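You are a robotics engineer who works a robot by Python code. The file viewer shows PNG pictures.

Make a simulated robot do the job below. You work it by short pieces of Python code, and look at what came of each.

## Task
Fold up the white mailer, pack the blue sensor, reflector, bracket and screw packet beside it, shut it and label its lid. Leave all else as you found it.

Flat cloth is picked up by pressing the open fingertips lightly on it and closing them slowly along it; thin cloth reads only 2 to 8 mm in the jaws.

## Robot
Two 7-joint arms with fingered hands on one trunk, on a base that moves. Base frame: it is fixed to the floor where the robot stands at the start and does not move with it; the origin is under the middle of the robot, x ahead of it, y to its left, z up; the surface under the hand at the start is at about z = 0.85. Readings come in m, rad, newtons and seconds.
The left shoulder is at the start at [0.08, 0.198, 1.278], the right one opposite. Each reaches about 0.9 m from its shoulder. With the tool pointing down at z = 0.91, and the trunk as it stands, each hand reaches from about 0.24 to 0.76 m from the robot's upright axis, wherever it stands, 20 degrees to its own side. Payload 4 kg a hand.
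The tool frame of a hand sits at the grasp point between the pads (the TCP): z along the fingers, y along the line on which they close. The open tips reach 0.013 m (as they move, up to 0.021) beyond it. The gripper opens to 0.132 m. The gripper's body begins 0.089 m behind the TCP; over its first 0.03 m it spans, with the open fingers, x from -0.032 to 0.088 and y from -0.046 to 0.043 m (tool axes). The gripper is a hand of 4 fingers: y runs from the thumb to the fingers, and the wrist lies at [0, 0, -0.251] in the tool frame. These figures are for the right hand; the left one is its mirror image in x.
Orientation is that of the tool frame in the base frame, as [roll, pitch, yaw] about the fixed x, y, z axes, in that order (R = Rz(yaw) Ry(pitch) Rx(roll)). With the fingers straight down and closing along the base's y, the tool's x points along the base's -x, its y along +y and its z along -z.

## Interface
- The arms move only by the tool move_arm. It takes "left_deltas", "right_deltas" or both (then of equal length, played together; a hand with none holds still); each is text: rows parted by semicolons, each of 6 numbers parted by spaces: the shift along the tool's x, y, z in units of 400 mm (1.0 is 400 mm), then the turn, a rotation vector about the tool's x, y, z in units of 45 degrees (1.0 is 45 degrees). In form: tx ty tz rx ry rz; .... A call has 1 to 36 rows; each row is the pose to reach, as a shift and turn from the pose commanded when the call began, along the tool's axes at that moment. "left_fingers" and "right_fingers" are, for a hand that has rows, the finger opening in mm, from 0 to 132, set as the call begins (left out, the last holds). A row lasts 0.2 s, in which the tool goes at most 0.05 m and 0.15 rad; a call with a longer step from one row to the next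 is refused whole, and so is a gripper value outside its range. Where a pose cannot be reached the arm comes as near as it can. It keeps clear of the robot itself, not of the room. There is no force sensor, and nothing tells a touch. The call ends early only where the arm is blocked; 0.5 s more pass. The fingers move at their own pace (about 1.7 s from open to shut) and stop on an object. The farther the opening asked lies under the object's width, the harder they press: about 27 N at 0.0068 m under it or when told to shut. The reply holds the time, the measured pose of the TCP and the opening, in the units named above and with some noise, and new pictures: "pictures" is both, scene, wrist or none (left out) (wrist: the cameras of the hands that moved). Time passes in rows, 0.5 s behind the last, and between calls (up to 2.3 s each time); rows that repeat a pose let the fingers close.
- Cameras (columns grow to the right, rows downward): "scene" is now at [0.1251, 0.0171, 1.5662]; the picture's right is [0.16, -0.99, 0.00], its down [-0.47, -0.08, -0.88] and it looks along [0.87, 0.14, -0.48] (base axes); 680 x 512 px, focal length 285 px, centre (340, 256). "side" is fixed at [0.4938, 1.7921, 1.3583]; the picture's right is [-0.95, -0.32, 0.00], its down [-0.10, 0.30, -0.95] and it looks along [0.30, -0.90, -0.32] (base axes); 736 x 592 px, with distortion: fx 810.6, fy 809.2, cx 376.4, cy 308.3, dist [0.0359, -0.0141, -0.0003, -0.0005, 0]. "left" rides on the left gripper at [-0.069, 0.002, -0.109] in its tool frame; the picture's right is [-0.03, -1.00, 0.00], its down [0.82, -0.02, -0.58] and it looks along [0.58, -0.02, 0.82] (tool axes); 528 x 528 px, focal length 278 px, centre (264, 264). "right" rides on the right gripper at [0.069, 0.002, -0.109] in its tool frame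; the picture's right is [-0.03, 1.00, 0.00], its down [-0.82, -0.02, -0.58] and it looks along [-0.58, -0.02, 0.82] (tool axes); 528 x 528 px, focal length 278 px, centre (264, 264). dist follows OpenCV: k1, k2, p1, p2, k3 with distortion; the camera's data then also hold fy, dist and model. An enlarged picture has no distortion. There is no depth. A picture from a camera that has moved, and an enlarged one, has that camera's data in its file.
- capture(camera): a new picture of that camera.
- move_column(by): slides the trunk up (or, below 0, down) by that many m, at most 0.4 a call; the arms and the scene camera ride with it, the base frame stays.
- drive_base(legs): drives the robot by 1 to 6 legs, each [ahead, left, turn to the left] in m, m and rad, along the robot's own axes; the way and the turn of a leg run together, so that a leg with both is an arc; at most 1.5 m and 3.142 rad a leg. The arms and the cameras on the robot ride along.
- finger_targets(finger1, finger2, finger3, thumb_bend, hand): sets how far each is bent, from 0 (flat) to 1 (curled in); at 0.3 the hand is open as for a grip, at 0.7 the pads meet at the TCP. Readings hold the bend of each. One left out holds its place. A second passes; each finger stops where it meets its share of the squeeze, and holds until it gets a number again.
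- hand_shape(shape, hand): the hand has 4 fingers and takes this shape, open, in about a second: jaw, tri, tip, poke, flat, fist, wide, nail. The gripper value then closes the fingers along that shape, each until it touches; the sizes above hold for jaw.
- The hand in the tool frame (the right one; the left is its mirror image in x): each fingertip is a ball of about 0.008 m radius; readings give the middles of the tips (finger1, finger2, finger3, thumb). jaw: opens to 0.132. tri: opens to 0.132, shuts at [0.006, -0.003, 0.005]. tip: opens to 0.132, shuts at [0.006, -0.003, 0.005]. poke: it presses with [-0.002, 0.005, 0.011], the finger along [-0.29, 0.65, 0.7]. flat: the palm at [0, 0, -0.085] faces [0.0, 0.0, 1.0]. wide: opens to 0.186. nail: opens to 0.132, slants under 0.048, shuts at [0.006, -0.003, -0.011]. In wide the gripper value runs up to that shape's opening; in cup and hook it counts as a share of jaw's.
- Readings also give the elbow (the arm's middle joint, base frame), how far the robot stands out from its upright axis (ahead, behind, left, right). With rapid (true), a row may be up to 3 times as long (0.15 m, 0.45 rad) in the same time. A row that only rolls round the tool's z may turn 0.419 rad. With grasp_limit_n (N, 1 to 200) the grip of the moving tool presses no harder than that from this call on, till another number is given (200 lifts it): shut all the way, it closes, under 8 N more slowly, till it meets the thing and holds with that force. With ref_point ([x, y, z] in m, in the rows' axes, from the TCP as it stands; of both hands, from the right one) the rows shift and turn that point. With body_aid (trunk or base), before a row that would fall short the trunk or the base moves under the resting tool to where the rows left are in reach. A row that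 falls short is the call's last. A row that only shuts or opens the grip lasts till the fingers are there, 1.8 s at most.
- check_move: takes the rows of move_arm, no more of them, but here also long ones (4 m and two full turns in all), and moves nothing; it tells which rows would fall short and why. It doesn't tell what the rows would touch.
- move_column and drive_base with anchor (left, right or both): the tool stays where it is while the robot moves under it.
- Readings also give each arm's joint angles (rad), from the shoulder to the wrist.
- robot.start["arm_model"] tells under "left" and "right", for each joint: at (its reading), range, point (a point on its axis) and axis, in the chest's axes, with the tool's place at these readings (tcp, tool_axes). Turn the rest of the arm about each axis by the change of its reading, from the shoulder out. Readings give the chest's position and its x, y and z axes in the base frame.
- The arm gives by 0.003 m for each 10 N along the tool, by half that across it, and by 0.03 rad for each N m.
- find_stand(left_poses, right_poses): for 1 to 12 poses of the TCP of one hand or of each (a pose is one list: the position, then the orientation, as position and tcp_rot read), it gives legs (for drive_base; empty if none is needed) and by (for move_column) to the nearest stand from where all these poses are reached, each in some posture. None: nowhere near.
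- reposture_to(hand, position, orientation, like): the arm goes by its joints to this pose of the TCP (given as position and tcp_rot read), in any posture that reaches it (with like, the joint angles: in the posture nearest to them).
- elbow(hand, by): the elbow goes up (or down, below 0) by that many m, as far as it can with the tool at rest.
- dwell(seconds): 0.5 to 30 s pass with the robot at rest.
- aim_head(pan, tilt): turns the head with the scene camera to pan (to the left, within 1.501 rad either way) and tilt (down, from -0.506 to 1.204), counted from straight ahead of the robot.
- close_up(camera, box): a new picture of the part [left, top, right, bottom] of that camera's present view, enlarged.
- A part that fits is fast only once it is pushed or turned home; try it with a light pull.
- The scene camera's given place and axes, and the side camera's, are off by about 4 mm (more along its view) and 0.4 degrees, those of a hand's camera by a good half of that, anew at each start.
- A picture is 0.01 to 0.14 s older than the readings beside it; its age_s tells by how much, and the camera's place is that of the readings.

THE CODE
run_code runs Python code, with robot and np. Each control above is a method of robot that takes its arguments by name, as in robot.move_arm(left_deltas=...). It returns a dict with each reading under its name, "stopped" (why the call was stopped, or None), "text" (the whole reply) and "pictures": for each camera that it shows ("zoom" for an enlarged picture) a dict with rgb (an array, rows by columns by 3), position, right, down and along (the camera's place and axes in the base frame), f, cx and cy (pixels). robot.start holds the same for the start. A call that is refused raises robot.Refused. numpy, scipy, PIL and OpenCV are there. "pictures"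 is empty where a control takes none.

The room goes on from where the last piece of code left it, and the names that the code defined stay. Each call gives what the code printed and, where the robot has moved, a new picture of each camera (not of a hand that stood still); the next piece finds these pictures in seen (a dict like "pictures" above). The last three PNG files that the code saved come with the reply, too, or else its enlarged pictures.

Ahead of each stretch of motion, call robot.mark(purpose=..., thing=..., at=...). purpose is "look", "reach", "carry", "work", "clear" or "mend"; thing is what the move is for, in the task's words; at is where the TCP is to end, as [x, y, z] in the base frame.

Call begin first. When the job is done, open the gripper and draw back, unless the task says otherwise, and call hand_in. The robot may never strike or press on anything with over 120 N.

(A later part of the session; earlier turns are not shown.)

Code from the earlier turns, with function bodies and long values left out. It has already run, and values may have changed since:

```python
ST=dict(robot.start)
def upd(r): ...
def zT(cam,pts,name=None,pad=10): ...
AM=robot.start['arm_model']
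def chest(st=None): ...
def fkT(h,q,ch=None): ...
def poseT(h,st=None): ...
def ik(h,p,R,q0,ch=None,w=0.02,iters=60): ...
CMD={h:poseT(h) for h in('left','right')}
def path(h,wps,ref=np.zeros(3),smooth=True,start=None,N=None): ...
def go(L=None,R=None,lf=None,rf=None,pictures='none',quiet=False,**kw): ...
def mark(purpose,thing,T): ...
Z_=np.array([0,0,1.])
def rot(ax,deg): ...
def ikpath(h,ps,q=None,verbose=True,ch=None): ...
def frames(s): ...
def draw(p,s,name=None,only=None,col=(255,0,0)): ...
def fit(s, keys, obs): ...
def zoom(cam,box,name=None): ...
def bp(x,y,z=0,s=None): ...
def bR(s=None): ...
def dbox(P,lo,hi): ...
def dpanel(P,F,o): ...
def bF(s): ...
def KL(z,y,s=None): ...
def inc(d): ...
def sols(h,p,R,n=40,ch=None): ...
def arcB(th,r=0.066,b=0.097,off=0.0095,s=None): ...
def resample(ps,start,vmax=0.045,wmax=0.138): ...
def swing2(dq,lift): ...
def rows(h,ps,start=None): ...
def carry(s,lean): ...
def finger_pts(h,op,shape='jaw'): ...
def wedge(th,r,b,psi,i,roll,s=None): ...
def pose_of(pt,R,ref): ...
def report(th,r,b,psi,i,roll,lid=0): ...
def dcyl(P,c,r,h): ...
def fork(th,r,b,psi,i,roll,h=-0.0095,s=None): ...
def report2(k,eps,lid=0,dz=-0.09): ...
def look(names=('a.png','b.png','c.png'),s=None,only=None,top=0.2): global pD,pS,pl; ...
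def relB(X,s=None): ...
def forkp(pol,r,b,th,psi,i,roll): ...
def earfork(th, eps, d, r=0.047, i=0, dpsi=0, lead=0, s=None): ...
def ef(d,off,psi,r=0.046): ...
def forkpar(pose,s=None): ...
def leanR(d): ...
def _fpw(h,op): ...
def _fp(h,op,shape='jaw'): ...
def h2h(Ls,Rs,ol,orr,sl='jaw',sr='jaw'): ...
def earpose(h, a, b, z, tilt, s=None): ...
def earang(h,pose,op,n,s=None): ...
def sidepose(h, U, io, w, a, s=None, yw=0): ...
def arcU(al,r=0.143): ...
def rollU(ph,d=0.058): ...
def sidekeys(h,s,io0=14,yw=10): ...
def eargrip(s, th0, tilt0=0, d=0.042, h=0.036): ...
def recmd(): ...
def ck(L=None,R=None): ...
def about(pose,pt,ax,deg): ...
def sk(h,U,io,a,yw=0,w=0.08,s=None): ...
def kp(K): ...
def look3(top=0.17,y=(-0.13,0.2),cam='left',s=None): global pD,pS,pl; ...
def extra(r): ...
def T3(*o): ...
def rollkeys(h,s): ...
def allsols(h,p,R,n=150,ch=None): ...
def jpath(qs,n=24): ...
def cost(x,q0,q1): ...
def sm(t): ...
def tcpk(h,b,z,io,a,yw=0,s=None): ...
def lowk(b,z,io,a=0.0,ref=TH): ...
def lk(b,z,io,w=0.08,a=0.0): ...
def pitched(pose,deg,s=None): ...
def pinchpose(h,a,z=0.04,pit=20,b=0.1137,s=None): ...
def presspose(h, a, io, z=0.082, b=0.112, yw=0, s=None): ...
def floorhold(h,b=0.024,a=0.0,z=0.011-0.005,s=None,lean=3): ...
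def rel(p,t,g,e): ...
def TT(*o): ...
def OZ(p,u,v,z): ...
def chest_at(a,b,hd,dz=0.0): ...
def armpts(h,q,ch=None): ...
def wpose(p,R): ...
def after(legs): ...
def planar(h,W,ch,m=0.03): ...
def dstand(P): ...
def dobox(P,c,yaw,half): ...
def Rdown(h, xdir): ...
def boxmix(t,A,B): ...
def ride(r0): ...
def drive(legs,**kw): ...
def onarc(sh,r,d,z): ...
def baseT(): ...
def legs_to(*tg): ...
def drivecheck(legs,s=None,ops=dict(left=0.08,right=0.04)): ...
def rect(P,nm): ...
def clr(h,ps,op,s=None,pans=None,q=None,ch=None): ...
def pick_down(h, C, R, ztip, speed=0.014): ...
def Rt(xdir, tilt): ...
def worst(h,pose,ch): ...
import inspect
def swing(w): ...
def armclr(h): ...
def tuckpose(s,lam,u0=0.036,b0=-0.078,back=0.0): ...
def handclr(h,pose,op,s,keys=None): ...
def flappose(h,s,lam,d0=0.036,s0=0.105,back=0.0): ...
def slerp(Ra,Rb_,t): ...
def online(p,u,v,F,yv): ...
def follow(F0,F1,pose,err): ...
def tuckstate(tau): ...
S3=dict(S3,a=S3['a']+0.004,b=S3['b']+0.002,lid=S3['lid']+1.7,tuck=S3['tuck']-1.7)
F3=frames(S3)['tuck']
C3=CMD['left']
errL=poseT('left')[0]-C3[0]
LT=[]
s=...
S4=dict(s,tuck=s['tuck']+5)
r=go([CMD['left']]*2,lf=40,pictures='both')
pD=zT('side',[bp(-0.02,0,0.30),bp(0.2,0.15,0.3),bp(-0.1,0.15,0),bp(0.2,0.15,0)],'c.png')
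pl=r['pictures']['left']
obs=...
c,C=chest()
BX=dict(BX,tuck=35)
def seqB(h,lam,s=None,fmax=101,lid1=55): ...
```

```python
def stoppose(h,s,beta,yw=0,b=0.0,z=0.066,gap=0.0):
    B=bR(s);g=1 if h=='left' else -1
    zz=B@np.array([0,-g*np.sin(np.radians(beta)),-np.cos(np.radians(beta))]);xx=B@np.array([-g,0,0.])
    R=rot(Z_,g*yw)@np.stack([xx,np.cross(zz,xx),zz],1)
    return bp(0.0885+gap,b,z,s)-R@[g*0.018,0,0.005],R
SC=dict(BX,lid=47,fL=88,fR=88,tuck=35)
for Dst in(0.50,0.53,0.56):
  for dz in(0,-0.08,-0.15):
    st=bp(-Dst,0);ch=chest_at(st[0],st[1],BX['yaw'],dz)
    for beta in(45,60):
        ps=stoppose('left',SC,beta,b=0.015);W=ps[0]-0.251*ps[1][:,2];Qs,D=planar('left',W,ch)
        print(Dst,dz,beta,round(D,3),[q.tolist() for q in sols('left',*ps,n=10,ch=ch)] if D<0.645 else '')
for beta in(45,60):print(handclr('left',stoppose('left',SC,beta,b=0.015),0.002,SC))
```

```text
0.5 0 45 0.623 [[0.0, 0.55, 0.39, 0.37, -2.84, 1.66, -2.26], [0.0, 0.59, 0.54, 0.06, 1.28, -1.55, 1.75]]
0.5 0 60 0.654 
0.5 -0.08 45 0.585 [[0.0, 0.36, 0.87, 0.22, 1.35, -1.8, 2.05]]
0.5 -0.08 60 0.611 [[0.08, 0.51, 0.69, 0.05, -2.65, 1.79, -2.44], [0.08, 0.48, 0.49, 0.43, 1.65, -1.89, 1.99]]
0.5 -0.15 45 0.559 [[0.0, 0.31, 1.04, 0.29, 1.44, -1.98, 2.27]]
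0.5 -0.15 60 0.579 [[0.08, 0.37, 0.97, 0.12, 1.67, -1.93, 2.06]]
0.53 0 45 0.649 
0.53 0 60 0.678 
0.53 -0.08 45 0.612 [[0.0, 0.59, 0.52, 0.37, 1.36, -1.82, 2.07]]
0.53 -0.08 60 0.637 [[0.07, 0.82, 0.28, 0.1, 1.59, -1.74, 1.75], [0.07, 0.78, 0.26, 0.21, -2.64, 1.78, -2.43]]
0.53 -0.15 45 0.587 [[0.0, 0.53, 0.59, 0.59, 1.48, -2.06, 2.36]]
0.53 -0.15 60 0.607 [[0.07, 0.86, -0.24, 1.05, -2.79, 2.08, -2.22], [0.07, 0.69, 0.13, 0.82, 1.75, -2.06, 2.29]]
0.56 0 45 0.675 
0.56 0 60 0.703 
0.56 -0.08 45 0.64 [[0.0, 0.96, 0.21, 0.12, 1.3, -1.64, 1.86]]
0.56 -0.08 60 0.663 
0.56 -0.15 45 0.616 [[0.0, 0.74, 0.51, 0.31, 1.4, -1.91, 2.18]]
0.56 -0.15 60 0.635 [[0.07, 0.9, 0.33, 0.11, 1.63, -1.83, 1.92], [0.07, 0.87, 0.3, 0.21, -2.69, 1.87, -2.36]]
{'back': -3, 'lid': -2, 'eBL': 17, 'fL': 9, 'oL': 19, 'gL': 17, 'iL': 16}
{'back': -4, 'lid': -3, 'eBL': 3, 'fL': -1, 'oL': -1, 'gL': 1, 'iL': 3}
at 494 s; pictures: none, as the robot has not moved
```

```python
LAMF=30;DST=0.535
stB=np.r_[bp(-DST,0)[:2],BX['yaw']];now=baseT()
def carry_back(pose,frm,to):
    Rz=rot(Z_,to[2]-frm[2]);return Rz@(pose[0]-[frm[0],frm[1],0])+[to[0],to[1],0],Rz@pose[1]
TR={}
for h,g in(('left',1),('right',-1)):
    p_,R_=flappose(h,BX,LAMF);Rtr=rot(bR(BX)[:,1],-25)@R_
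    TR[h]=carry_back((bp(0.075,g*0.20,0.355),Rtr),stB,now);print(h,TR[h][0].round(3),[q.tolist() for q in sols(h,*TR[h],n=14)])
c,R_=CMD['left']
L=path('left',[(c-R_[:,2]*0.055,R_,0.025),((0.262,-0.20,0.31),slerp(R_,TR['left'][1],0.3),0.045),(TR['left'][0],TR['left'][1],0.045)])
QL=clr('left',L,0.04);print(QL[::3,:7].round(2))
c2,R2=CMD['right']
Rr=path('right',[(c2+[0.06,0.0,0.12],slerp(R2,TR['right'][1],0.4),0.045),(TR['right'][0],TR['right'][1],0.045)])
QR=clr('right',Rr,0.04);print(QR[::3,:7].round(2))
```

```text
left [ 0.335 -0.519  0.355] [[0.3, 0.0, 1.52, 0.55, 1.43, -2.21, -2.54], [0.3, 0.27, 0.81, 1.26, 2.76, 2.61, -1.09]]
right [ 0.137 -0.867  0.355] [[0.28, 0.15, 1.07, 1.05, 2.84, 2.47, -1.01]]
left 20 rows, ik err 0.1431 q2 min -0.3 end [ 0.38  0.04  1.64  0.05  1.38 -1.78  2.98] {'wall': '-3@10', 'arm-stand': '27@2', 'lid': '20@0', 'tuck': '16@0', 'fR': '21@0'}
[[ 0.5  -0.3   1.09  0.84 -0.62 -2.21  1.56]
 [ 0.36 -0.12  1.25  0.55  0.03 -2.84  2.19]
 [ 0.35 -0.03  1.64  0.05  0.43 -2.84  2.58]
 [ 0.35  0.08  1.64  0.05  0.86 -2.84  2.97]
 [ 0.43  0.17  1.64  0.05  1.25 -2.84  2.98]
 [ 0.44  0.13  1.64  0.05  1.28 -2.3   2.98]
 [ 0.41  0.06  1.64  0.05  1.37 -1.92  2.98]]
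right 16 rows, ik err 0.0 q2 min -0.48 end [ 0.28  0.12  1.14  0.98  1.59 -2.43 -2.28] {}
[[ 0.47 -0.45  1.28  1.04  0.87 -2.3  -0.89]
 [ 0.47 -0.48  1.34  1.17  1.01 -2.37 -1.19]
 [ 0.48 -0.42  1.36  1.2   1.18 -2.42 -1.48]
 [ 0.45 -0.31  1.36  1.17  1.36 -2.45 -1.74]
 [ 0.38 -0.13  1.29  1.09  1.5  -2.46 -1.99]
 [ 0.28  0.12  1.14  0.98  1.59 -2.43 -2.28]]
at 494 s; pictures: none, as the robot has not moved
```

```python
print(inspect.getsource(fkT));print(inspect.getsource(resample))
def jpath(h,qa,qb,pa=None,pb=None,via=None,n=12,ch=None):
    # orientation from joint interpolation; position along a smooth curve pa -> via -> pb
    Rs=[fkT(h,qa+(qb-qa)*t)[1] for t in np.linspace(0,1,n+1)]
    return Rs
qa=ikpath('left',path('left',[(c-R_[:,2]*0.055,R_,0.025)]),verbose=False)[-1,:7]
qb=ik('left',*TR['left'],np.array([0.3,0.05,1.3,0.8,1.45,-2.3,-2.45]))[0]
for t in np.linspace(0,1,9):
    p_,Rj=fkT('left',qa+(qb-qa)*t);print(round(t,2),p_.round(3),Rj[:,2].round(2),Rj[:,0].round(2))
```

```text
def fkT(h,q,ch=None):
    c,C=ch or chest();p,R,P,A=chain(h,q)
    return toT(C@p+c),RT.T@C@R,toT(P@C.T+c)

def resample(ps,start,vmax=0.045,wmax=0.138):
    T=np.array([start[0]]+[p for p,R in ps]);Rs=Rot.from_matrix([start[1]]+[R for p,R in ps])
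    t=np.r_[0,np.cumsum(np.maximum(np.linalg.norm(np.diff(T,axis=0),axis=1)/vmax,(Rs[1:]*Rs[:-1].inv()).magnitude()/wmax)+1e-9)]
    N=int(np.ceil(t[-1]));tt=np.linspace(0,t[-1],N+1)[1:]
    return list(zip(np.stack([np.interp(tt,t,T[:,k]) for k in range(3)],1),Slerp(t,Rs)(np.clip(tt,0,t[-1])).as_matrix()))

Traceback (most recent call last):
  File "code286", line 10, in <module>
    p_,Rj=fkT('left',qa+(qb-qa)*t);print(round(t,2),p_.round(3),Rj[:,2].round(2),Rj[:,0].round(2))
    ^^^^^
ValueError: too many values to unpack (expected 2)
at 494 s; pictures: none, as the robot has not moved
```

```python
for t in np.linspace(0,1,9):
    p_,Rj,_=fkT('left',qa+(qb-qa)*t);print(round(t,2),p_.round(3),Rj[:,2].round(2),Rj[:,0].round(2))
ts=np.linspace(0,1,41)[1:]
p_,Rj,_=fkT('left',qa);e0=(c-R_[:,2]*0.055)-p_
raw=[]
for t in ts:
    p_,Rj,_=fkT('left',qa+(qb-qa)*t);raw.append((p_+e0*(1-t),Rj))
L1=path('left',[(c-R_[:,2]*0.055,R_,0.025)])
L=L1+resample(raw,L1[-1]);QL=clr('left',L,0.04);print(QL[::4,:7].round(2))
```

```text
0.0 [ 0.239 -0.056  0.268] [-0.17  0.97 -0.17] [-0.73 -0.01  0.68]
0.12 [ 0.265 -0.082  0.233] [-0.12  0.9  -0.42] [-0.35  0.36  0.87]
0.25 [ 0.292 -0.125  0.207] [-0.04  0.76 -0.64] [0.15 0.64 0.75]
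0.38 [ 0.319 -0.18   0.194] [ 0.03  0.58 -0.82] [0.64 0.62 0.46]
0.5 [ 0.341 -0.246  0.195] [ 0.1   0.35 -0.93] [0.95 0.24 0.19]
0.62 [ 0.357 -0.318  0.213] [ 0.15  0.09 -0.99] [ 0.94 -0.32  0.11]
0.75 [ 0.362 -0.391  0.246] [ 0.16 -0.16 -0.97] [ 0.58 -0.78  0.23]
0.88 [ 0.355 -0.46   0.295] [ 0.14 -0.41 -0.9 ] [-0.02 -0.91  0.41]
1.0 [ 0.335 -0.519  0.355] [ 0.07 -0.62 -0.78] [-0.61 -0.65  0.45]
left 40 rows, ik err 0.0 q2 min -0.3 end [ 0.3   0.1   1.2   0.92  1.58 -2.4  -2.33] {'wall': '38@31', 'arm-stand': '31@2', 'lid': '18@0', 'tuck': '13@0', 'fR': '19@0'}
[[ 0.52 -0.3   1.09  0.85 -0.64 -2.19  1.54]
 [ 0.42 -0.26  1.12  0.81 -0.43 -2.33  1.41]
 [ 0.41 -0.23  1.18  0.76 -0.2  -2.31  0.95]
 [ 0.39 -0.2   1.23  0.74  0.02 -2.3   0.48]
 [ 0.38 -0.17  1.26  0.73  0.24 -2.29  0.02]
 [ 0.36 -0.13  1.27  0.74  0.47 -2.29 -0.43]
 [ 0.35 -0.08  1.27  0.76  0.7  -2.3  -0.86]
 [ 0.33 -0.04  1.26  0.79  0.93 -2.33 -1.27]
 [ 0.32  0.01  1.25  0.83  1.17 -2.36 -1.67]
 [ 0.31  0.06  1.22  0.88  1.4  -2.39 -2.05]]
at 494 s; pictures: none, as the robot has not moved
```

```python
raw2=[(p_+np.array([-0.012,0,0.065])*np.sin(np.pi*t)**1.3,Rj) for t,(p_,Rj) in zip(ts,raw)]
L=L1+resample(raw2,L1[-1],wmax=0.145);QL=clr('left',L,0.04);print(QL[:,5].min())
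Rr=path('right',[(c2+[0.06,0.0,0.12],slerp(R2,TR['right'][1],0.4),0.045),(TR['right'][0],TR['right'][1],0.045)],N=len(L)-6);Rr=[CMD['right']]*3+Rr
QR=clr('right',Rr,0.04);h2h(L,Rr,0.04,0.04)
ok=ck(L,Rr)
```

```text
left 38 rows, ik err 0.0 q2 min -0.3 end [ 0.3   0.15  1.07  1.03  1.64 -2.47 -2.25] {'arm-stand': '31@2', 'lid': '18@0', 'tuck': '13@0', 'fR': '19@0'}
-2.558872708896037
right 35 rows, ik err 0.0001 q2 min -0.48 end [ 0.28  0.12  1.14  0.99  1.59 -2.43 -2.28] {}
hand to hand 348 @ 37
38 rows: every row is in reach
at 494 s; pictures: scene, side
```

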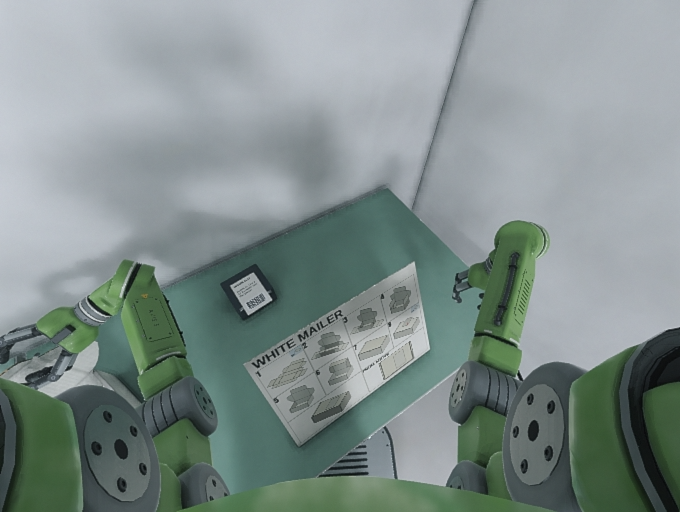

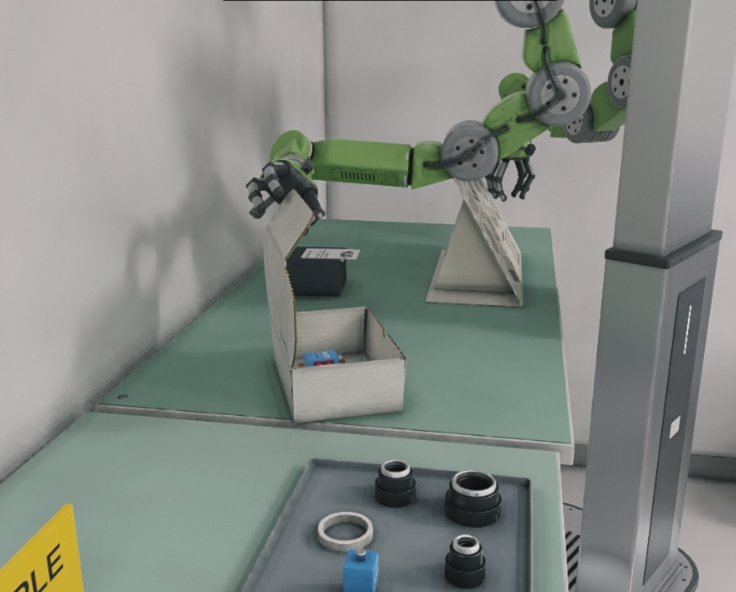

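```python
mark('reach','mailer lid flaps',flappose('left',BX,LAMF)[0])
r=go(L,Rr);armclr('left');armclr('right')
drivecheck(legs_to(tuple(stB)),ops=dict(left=0.04,right=0.04));print(legs_to(tuple(stB)))
```

```text
TEXT ["left joints allow a turn about the tool's z of: [2.967, -3.142]", "right joints allow a turn about the tool's z of: [4.712, -1.745]"]
TEXT ["left joints allow a turn about the tool's z of: [1.222, -5.585]", "right joints allow a turn about the tool's z of: [5.585, -1.222]"]
left at [ 0.3342 -0.5177  0.3564] err mm [-1.0992  1.484   1.4493] rot err [-0.003  -0.0006  0.0016] open 0.0407 
 q [0.297, 0.113, 1.15, 1.011, 1.648, -2.485, -2.229] elbow [ 0.0622 -0.3037  0.3846] 
 tips tool [[-0.0183, 0.0272, 0.0051], [0.0176, 0.0281, 0.0054], [0.0183, -0.0277, 0.0054], [-0.0182, -0.0277, 0.0056]] 
 tips T [[324.5, -496.9, 332.5], [301.7, -519.9, 348.1], [345.2, -545.3, 372.4], [367.6, -521.8, 355.6]]
right at [ 0.1355 -0.8693  0.3589] err mm [-1.4139 -2.7465  3.9   ] rot err [ 0.0017 -0.0004 -0.0006] open 0.04 
 q [0.29, 0.106, 1.22, 0.922, 1.609, -2.443, -2.276] elbow [-0.1856 -0.7382  0.3926] 
 tips tool [[0.018, 0.0277, 0.0049], [-0.0182, 0.0279, 0.0059], [-0.0178, -0.0279, 0.0047], [0.0183, -0.0286, 0.005]] 
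 tips T [[112.2, -871.0, 335.1], [121.5, -839.7, 350.7], [164.5, -865.4, 375.2], [156.4, -896.6, 358.9]]
arm-stand mm 70.0 trunk [-0.83, 0.01]
arm-stand mm 152.0 trunk [-0.83, 0.01]
{('left', 'wall'): '48@4', ('left', 'box'): '56@17', ('right', 'stand'): '57@17', ('base', 'leg'): '-7@18'} [-0.353 -0.157 23.376]
[[-0.07486278448669285, 0.23776534901753194, 0.9270547040068584]]
at 503 s; pictures: scene, right, left, side
```

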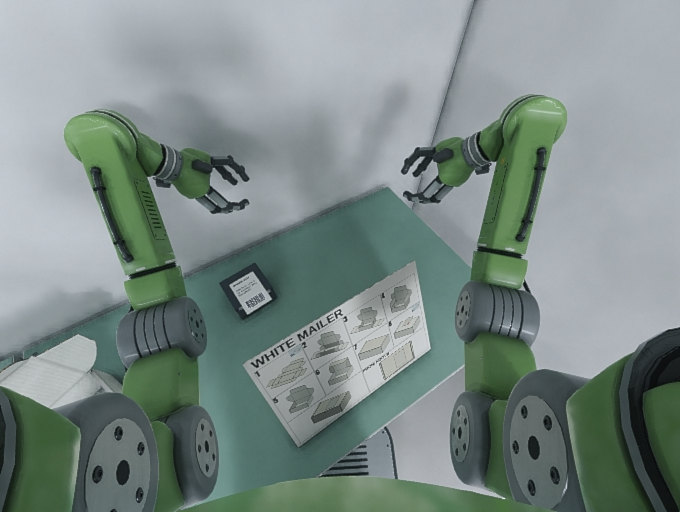

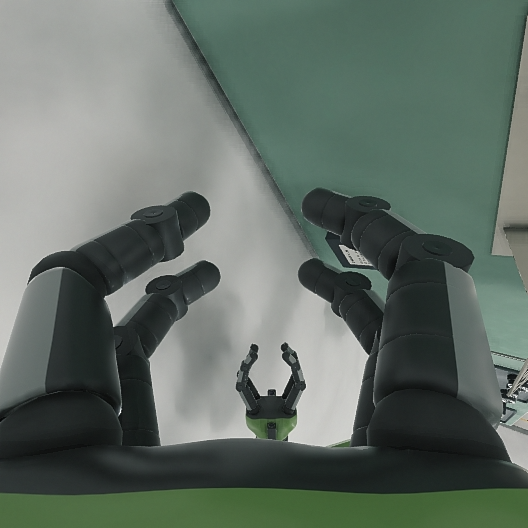

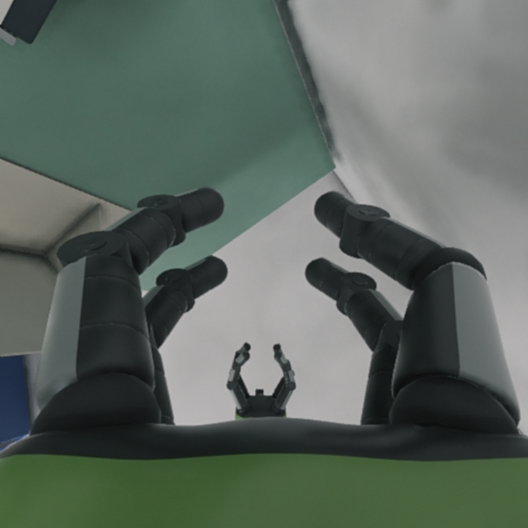

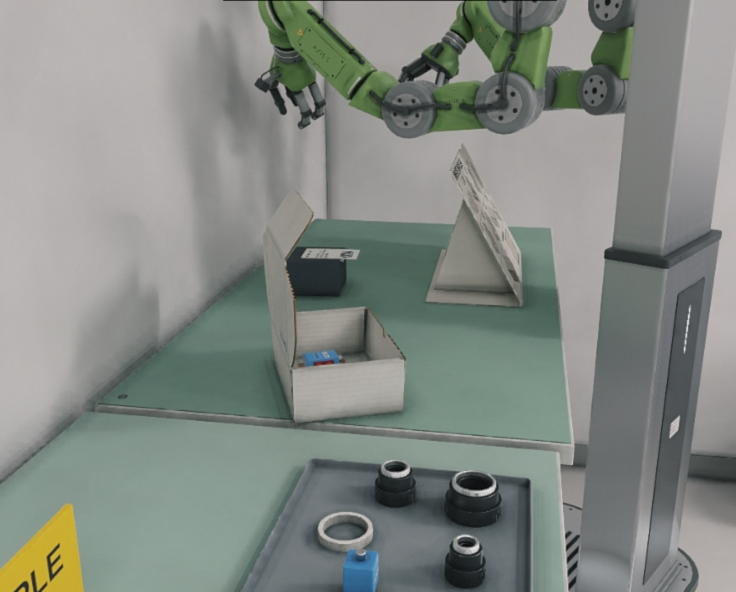

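```python
for D_,lat in[(0.555,-0.02),(0.56,-0.02),(0.555,-0.035),(0.565,-0.01)]:
    st=np.r_[bp(-D_,lat)[:2],BX['yaw']];print(D_,lat,end=' ');drivecheck(legs_to(tuple(st)),ops=dict(left=0.04,right=0.04))
```

```text
0.555 -0.02 {('left', 'wall'): '51@3', ('left', 'box'): '45@17', ('right', 'stand'): '58@18', ('base', 'leg'): '17@18'} [-0.363 -0.184 23.376]
0.56 -0.02 {('left', 'wall'): '52@3', ('left', 'box'): '43@17', ('right', 'stand'): '58@18', ('base', 'leg'): '21@18'} [-0.368 -0.186 23.376]
0.555 -0.035 {('left', 'wall'): '51@3', ('left', 'box'): '43@18', ('right', 'stand'): '57@18', ('base', 'leg'): '25@19'} [-0.357 -0.197 23.376]
0.565 -0.01 {('left', 'wall'): '53@3', ('left', 'box'): '42@17', ('base', 'leg'): '20@18'} [-0.376 -0.178 23.376]
at 503 s; pictures: none, as the robot has not moved
```

```python
stB=np.r_[bp(-0.555,-0.03)[:2],BX['yaw']]
mark('reach','mailer lid flaps',flappose('left',BX,LAMF)[0])
r=drive(legs_to(tuple(stB)));recmd()
r=upd(robot.aim_head(pan=0.05,tilt=0.9))
look(top=0.3)
print(relB(np.r_[baseT()[:2],0]))
```

```text
stopped None base T [-0.3589 -0.1914] heading 23.14 trunk [-0.827, 0.013]
[-0.5541 -0.0288  0.    ]
at 507 s; pictures: scene, right, left, side, a.png, b.png
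```

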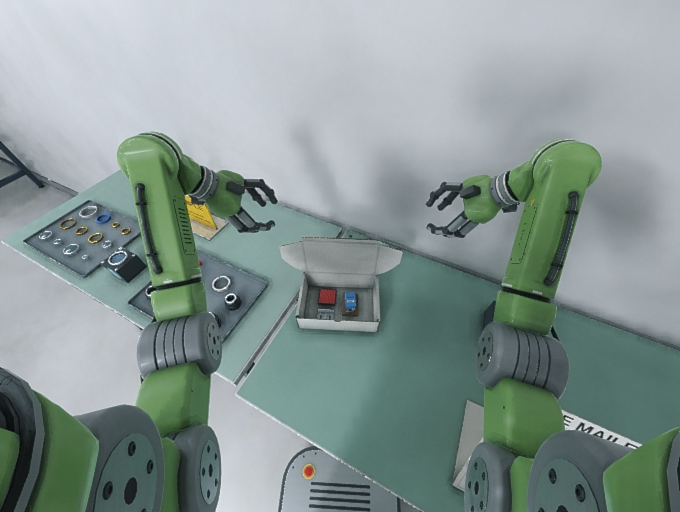

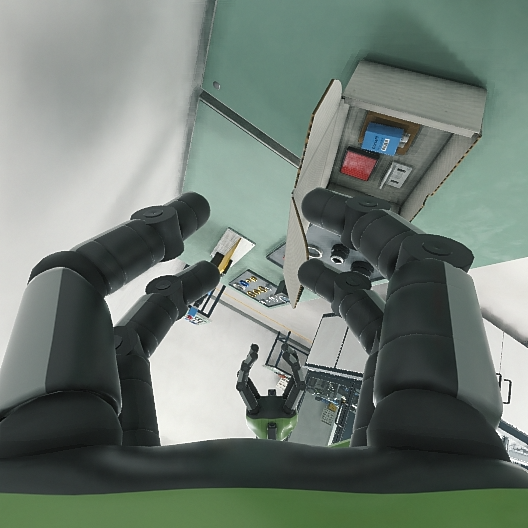

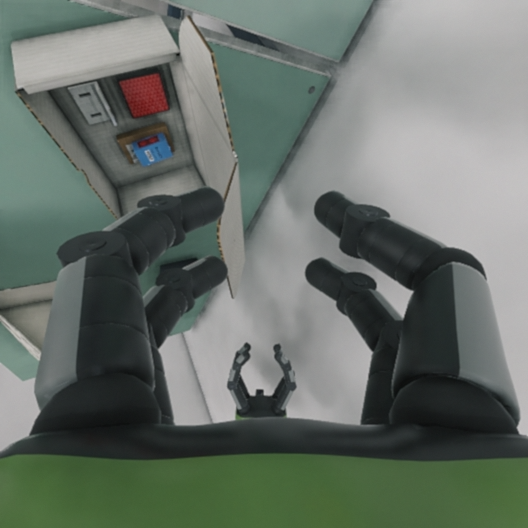

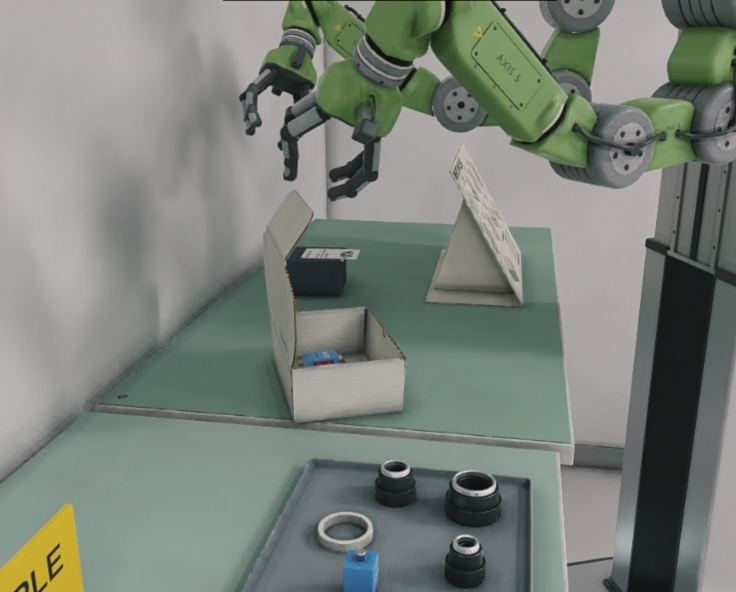

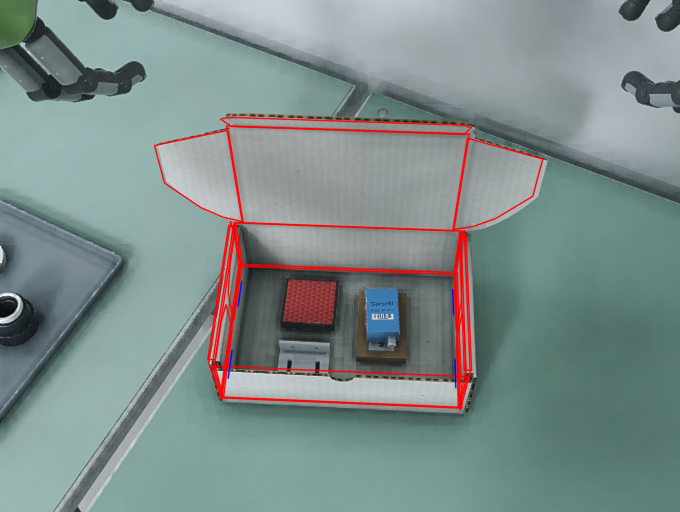

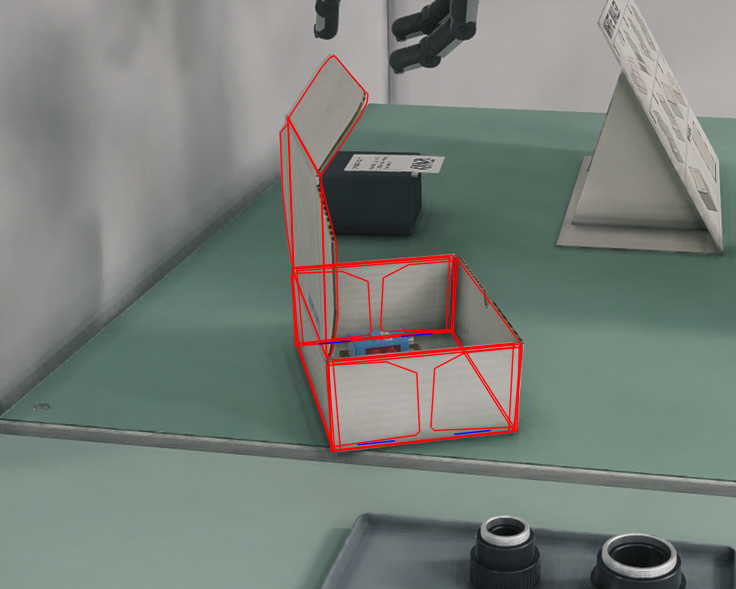

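```python
pzl=zoom('left',[0,0,310,310],'a.png');pzr=zoom('right',[240,45,510,315],'b.png');pS=zoom('scene',[270,228,414,336],'c.png')
```

```text
at 507 s; pictures: a.png, b.png, c.png
```

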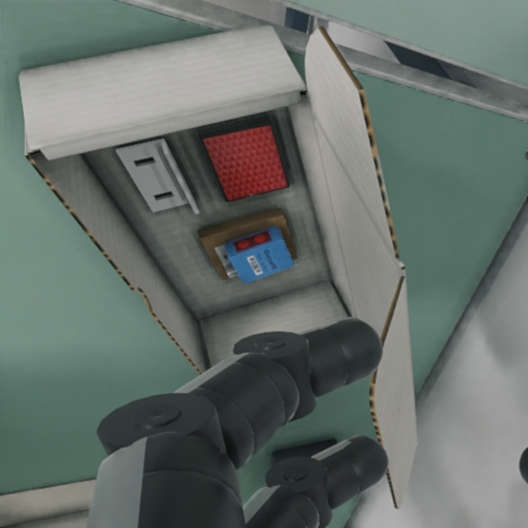

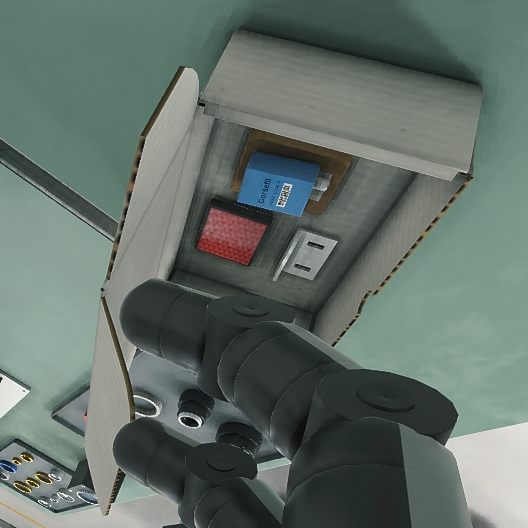

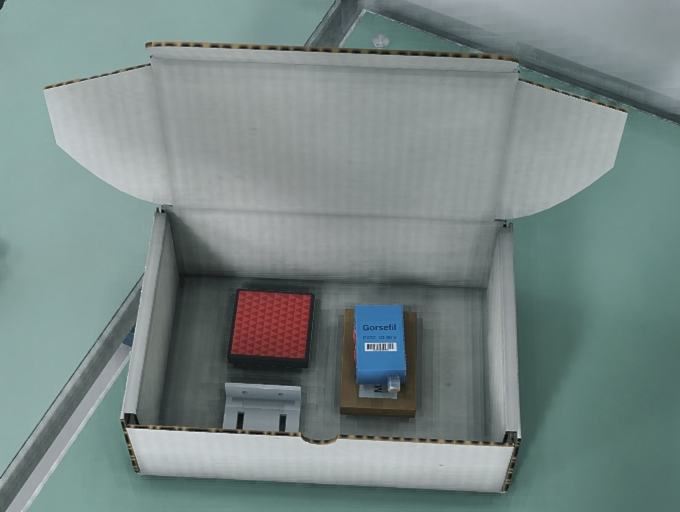

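```python
oL_=[(pzl,19,71,'base',-0.078,0.118,-0.0015),(pzl,273,27,'base',0.078,0.118,-0.0015),(pzl,28,154,'front',0.0777,-0.115,0),(pzl,305,89,'oL',0.080,-0.078,-0.0015),(pzl,323,30,'fL',0.07,-0.062,0),(pzl,361,89,'fL',0.07,-0.118,0),(pzl,403,268,'lid',0.1487,0.1055,0)]
oR_=[(pzr,240,29,'base',0.078,-0.118,-0.0015),(pzr,483,86,'base',-0.078,-0.118,-0.0015),(pzr,472,177,'front',0.0777,0.115,0),(pzr,201,101,'oR',0.080,0.078,-0.0015),(pzr,182,68,'fR',0.07,0.062,0),(pzr,143,136,'fR',0.07,0.118,0),(pzr,103,290,'lid',0.1487,-0.1055,0)]
oS_=[(pS,44,90,'fL',0.07,-0.118,0),(pS,56,143,'fL',0.07,-0.062,0),(pS,628,111,'fR',0.07,0.118,0),(pS,614,165,'fR',0.07,0.062,0),(pS,124,426,'front',0.0777,-0.115,0),(pS,518,445,'front',0.0777,0.115,0),(pS,136,474,'front',0,-0.115,-0.0015),(pS,507,493,'front',0,0.115,-0.0015)]
sL=fit(BX,['a','b','yaw','lid'],oL_);sR=fit(BX,['a','b','yaw','lid'],oR_);sS=fit(BX,['a','b','yaw','lid'],oS_)
BX=fit(BX,['a','b','yaw','lid','fL','fR','front'],oL_+oR_+oS_)
draw(pzl,BX,'a.png');draw(pzr,BX,'b.png');draw(pS,BX,'c.png')
```

```text
{'a': 0.1431, 'b': 0.0489, 'yaw': 22.0252, 'lid': 1.5701} res mm [0.8 1.7 0.7 1.7 2.5 2.7 1.9]
{'a': 0.1424, 'b': 0.0518, 'yaw': 23.4425, 'lid': 0.8888} res mm [2.7 1.6 0.3 0.4 2.8 0.8 0.3]
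{'a': 0.1369, 'b': 0.0505, 'yaw': 23.0853, 'lid': 1.247} res mm [1.2 2.5 0.8 2.4 2.7 2.8 5.  4.5]
{'a': 0.1432, 'b': 0.0508, 'yaw': 22.6987, 'lid': 1.1184, 'fL': 2.0191, 'fR': -0.1782, 'front': 85.484} res mm [1.7 4.9 3.5 5.  8.3 2.  0.9 1.6 3.4 3.2 2.7 6.4 2.4 2.2 6.3 5.9 4.5 2.4 7.3 4.6 9.5 6.3]
at 507 s; pictures: a.png, b.png, c.png
```

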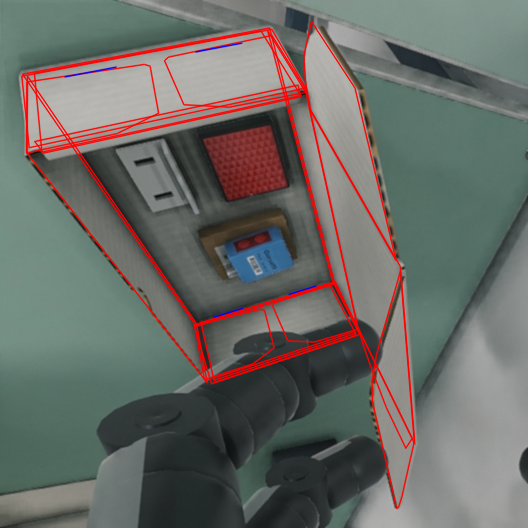

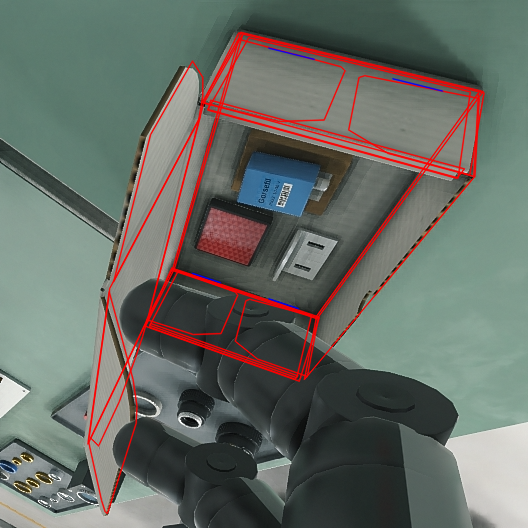

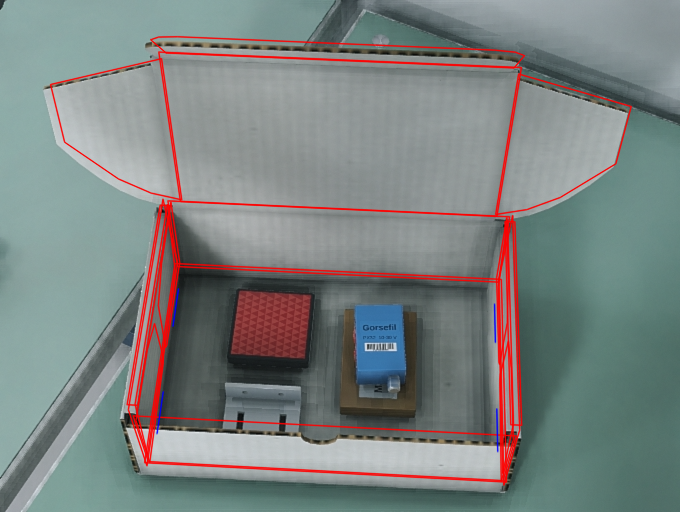

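```python
BX=dict(BX,a=0.1428,b=0.0504,yaw=22.8,lid=1.2,fL=1.0,fR=0,front=85.7)
AP={};SB={}
for h,g in(('left',1),('right',-1)):
    pre=flappose(h,BX,LAMF,0.037,back=0.05)
    AP[h]=path(h,[(pre[0]-pre[1][:,2]*0.03+[-0.004,0,0],slerp(CMD[h][1],pre[1],0.7),0.04),(pre[0],pre[1],0.025)],N=6)
    SB[h]=[flappose(h,BX,LAMF,0.037)]+[flappose(h,dict(BX,fL=f,fR=f),LAMF,0.037) for f in np.linspace(0,101,14)[1:]]+[flappose(h,dict(BX,fL=101,fR=101,lid=l),LAMF,0.037) for l in np.linspace(1.2,55,9)[1:]]
    Q=clr(h,AP[h],0.03);Q=clr(h,SB[h],0.003,q=Q[-1,:7],pans=['front','gL','gR','oL','oR']);print(Q[[0,7,13,17,21],:7].round(2))
h2h(SB['left'],SB['right'],0.003,0.003)
ck(AP['left']+SB['left'],AP['right']+SB['right'])
for i in(13,21):print([relB(SB[h][i][0]-0.251*SB[h][i][1][:,2]).round(3) for h in SB])
```

```text
left 6 rows, ik err 0.0001 q2 min 0.2 end [ 0.22  0.59  0.67  0.54  1.47 -2.43 -2.27] {'fL': '23@5'}
left 22 rows, ik err 0.0002 q2 min -0.6 end [-0.45 -0.42  0.17  1.62 -1.5  -0.63  0.49] {'table': '40@21', 'front': '13@21', 'gL': '3@21', 'oL': '4@21'}
[[ 0.18  0.57  0.56  0.62  1.37 -2.29 -2.35]
 [ 0.08 -0.1   0.94  1.16  0.96 -1.94 -1.57]
 [-0.24 -0.19  1.    1.2   0.39 -1.86 -0.6 ]
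 [-0.34 -0.57  0.75  1.62 -0.17 -1.09 -0.61]
 [-0.45 -0.42  0.17  1.62 -1.5  -0.63  0.49]]
right 6 rows, ik err 0.0001 q2 min 0.17 end [ 0.13  0.52  0.78  0.52  1.42 -2.35 -2.24] {'fR': '23@5'}
right 22 rows, ik err 0.0002 q2 min -0.58 end [-0.67 -0.44  0.38  1.41 -1.37 -0.89  0.56] {'table': '40@21', 'arm-stand': '40@4', 'front': '13@21', 'gR': '3@21', 'oR': '4@21'}
[[ 0.08  0.51  0.66  0.58  1.32 -2.22 -2.32]
 [-0.06 -0.16  1.04  1.09  0.85 -1.85 -1.49]
 [-0.37 -0.17  1.09  1.04  0.31 -1.83 -0.47]
 [-0.53 -0.56  0.88  1.45 -0.31 -1.18 -0.37]
 [-0.67 -0.44  0.38  1.41 -1.37 -0.89  0.56]]
hand to hand 32 @ 13
28 rows: every row is in reach
[array([-0.078,  0.074,  0.408]), array([-0.078, -0.074,  0.408])]
[array([-0.279,  0.074,  0.146]), array([-0.279, -0.074,  0.146])]
at 507 s; pictures: scene, side
```

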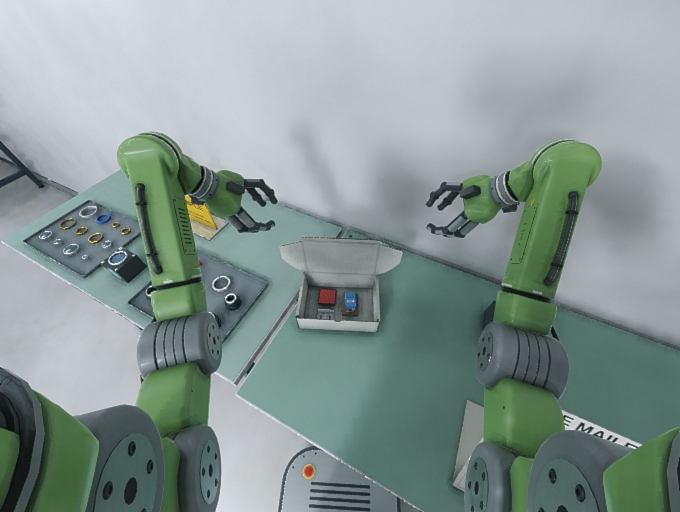

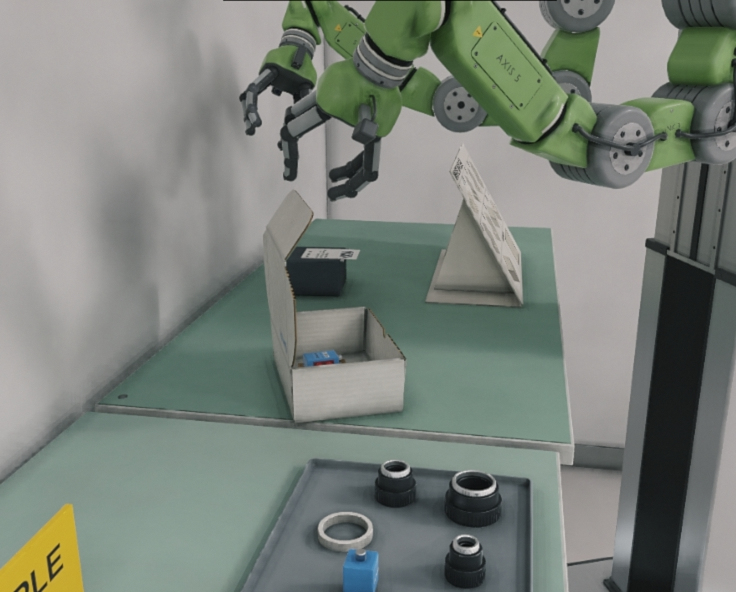

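```python
mark('reach','mailer lid flaps',flappose('left',BX,LAMF)[0])
r=go(AP['left'],AP['right'],lf=30,rf=30,pictures='both')
pzl=zoom('left',[120,0,420,300]);pzr=zoom('right',[110,0,410,300]);draw(pzl,BX,'a.png',['lid','fL','tuck']);draw(pzr,BX,'b.png',['lid','fR','tuck'])
```

```text
TEXT ["left joints allow a turn about the tool's z of: [1.047, -5.411]", "right joints allow a turn about the tool's z of: [5.411, -1.047]"]
left at [0.1494 0.2354 0.2329] err mm [-1.3181 -2.7943  1.1116] rot err [ 0.0023  0.0006 -0.0029] open 0.0293 
 q [0.22, 0.545, 0.735, 0.553, 1.492, -2.459, -2.236] elbow [-0.1522  0.1714  0.4127] 
 tips tool [[-0.0182, 0.0227, 0.0056], [0.0185, 0.0231, 0.005], [0.018, -0.0229, 0.0052], [-0.0178, -0.023, 0.0051]] 
 tips T [[123.3, 238.1, 219.3], [135.8, 209.1, 238.1], [177.8, 227.9, 237.1], [165.2, 256.3, 219.3]]
right at [ 0.2821 -0.074   0.2334] err mm [-1.4459  0.8734  1.6263] rot err [0.0005 0.0026 0.0006] open 0.0287 
 q [0.133, 0.492, 0.819, 0.517, 1.44, -2.377, -2.22] elbow [ 0.0373 -0.2715  0.4109] 
 tips tool [[0.0169, 0.023, 0.006], [-0.0187, 0.023, 0.0047], [-0.0184, -0.022, 0.0068], [0.0182, -0.0231, 0.0049]] 
 tips T [[265.2, -93.7, 220.1], [253.8, -65.8, 239.1], [294.9, -47.6, 236.4], [308.4, -77.3, 219.7]]
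at 509 s; pictures: scene, right, left, side, a.png, b.png
```

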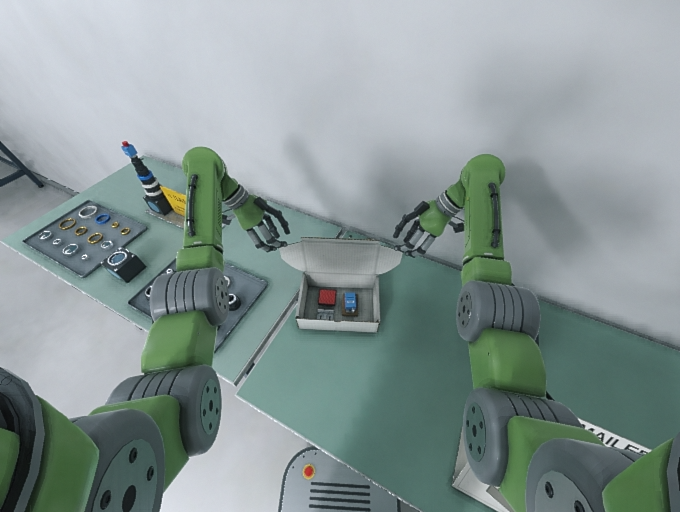

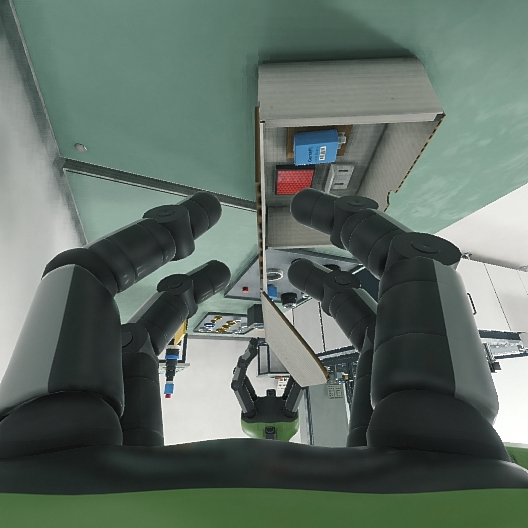

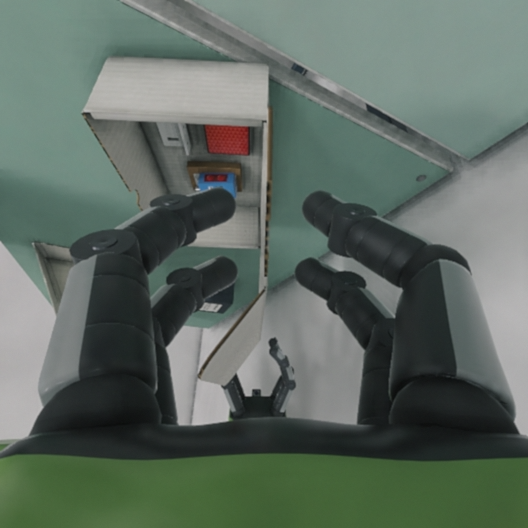

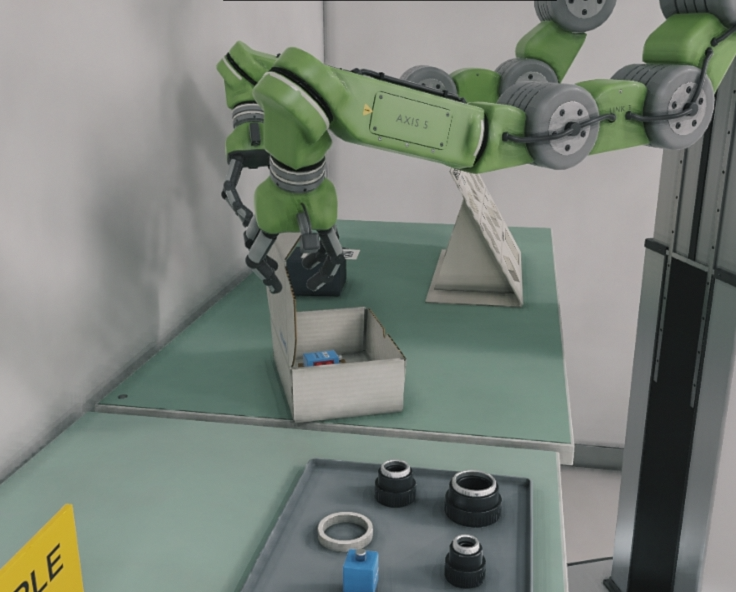

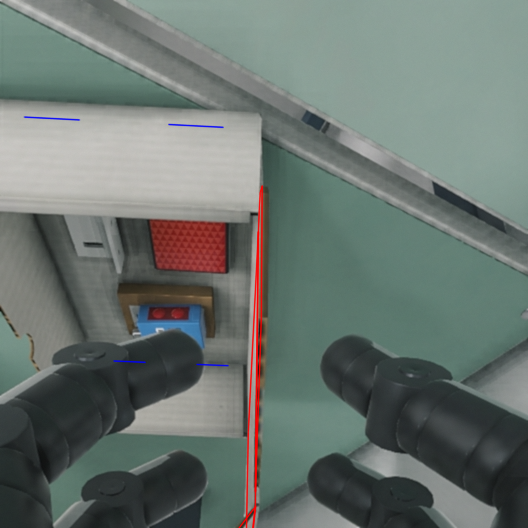

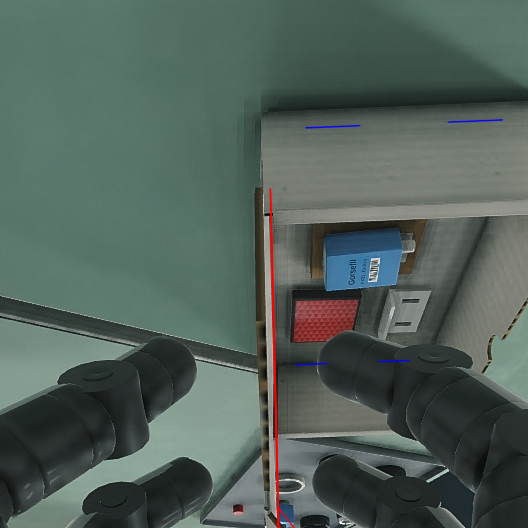

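```python
BX=dict(BX,a=0.1445,b=0.0511,yaw=23.1,fL=0,fR=-0.5)
ER={h:poseT(h)[0]-CMD[h][0] for h in CMD};IN={}
for h in CMD:
    p_=flappose(h,BX,LAMF,0.036,0.106);IN[h]=path(h,[(p_[0]-ER[h],p_[1],0.018)],N=3)
mark('reach','mailer lid flaps',IN['left'][-1][0])
r=go(IN['left'],IN['right'],lf=16,rf=16,quiet=True)
r=go([CMD['left']]*6,[CMD['right']]*6,lf=0,rf=0,grasp_limit_n=22,pictures='both')
```

```text
TEXT ["left joints allow a turn about the tool's z of: [0.698, -5.585]", "right joints allow a turn about the tool's z of: [5.585, -0.698]"]
TEXT ["left joints allow a turn about the tool's z of: [0.698, -5.585]", "right joints allow a turn about the tool's z of: [5.585, -0.698]"]
left at [0.1609 0.2176 0.1897] err mm [-2.6179 -0.357   1.3356] rot err [ 0.0021  0.0015 -0.0002] open 0.0003 
 q [0.176, 0.56, 0.588, 0.607, 1.377, -2.311, -2.351] elbow [-0.1439  0.1644  0.3889] 
 tips tool [[-0.0181, 0.0069, 0.0046], [0.0181, 0.0058, 0.0052], [0.0173, -0.0063, 0.0051], [-0.0179, -0.0063, 0.0046]] 
 tips T [[149.1, 227.2, 176.8], [162.8, 198.6, 194.3], [173.6, 204.0, 193.8], [161.4, 232.2, 176.7]]
right at [ 0.2758 -0.0495  0.1905] err mm [-1.1377  0.9311  2.6546] rot err [ 0.      0.0034 -0.0039] open 0.0 
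 q [0.086, 0.513, 0.674, 0.564, 1.33, -2.231, -2.327] elbow [ 0.0305 -0.2606  0.3894] 
 tips tool [[0.0175, 0.0073, 0.0039], [-0.0181, 0.0065, 0.0049], [-0.0176, -0.0056, 0.003], [0.0174, -0.0058, 0.004]] 
 tips T [[274.2, -64.6, 178.5], [262.7, -35.4, 195.4], [274.4, -31.9, 196.6], [286.1, -59.3, 178.2]]
at 512 s; pictures: scene, right, left, side
```

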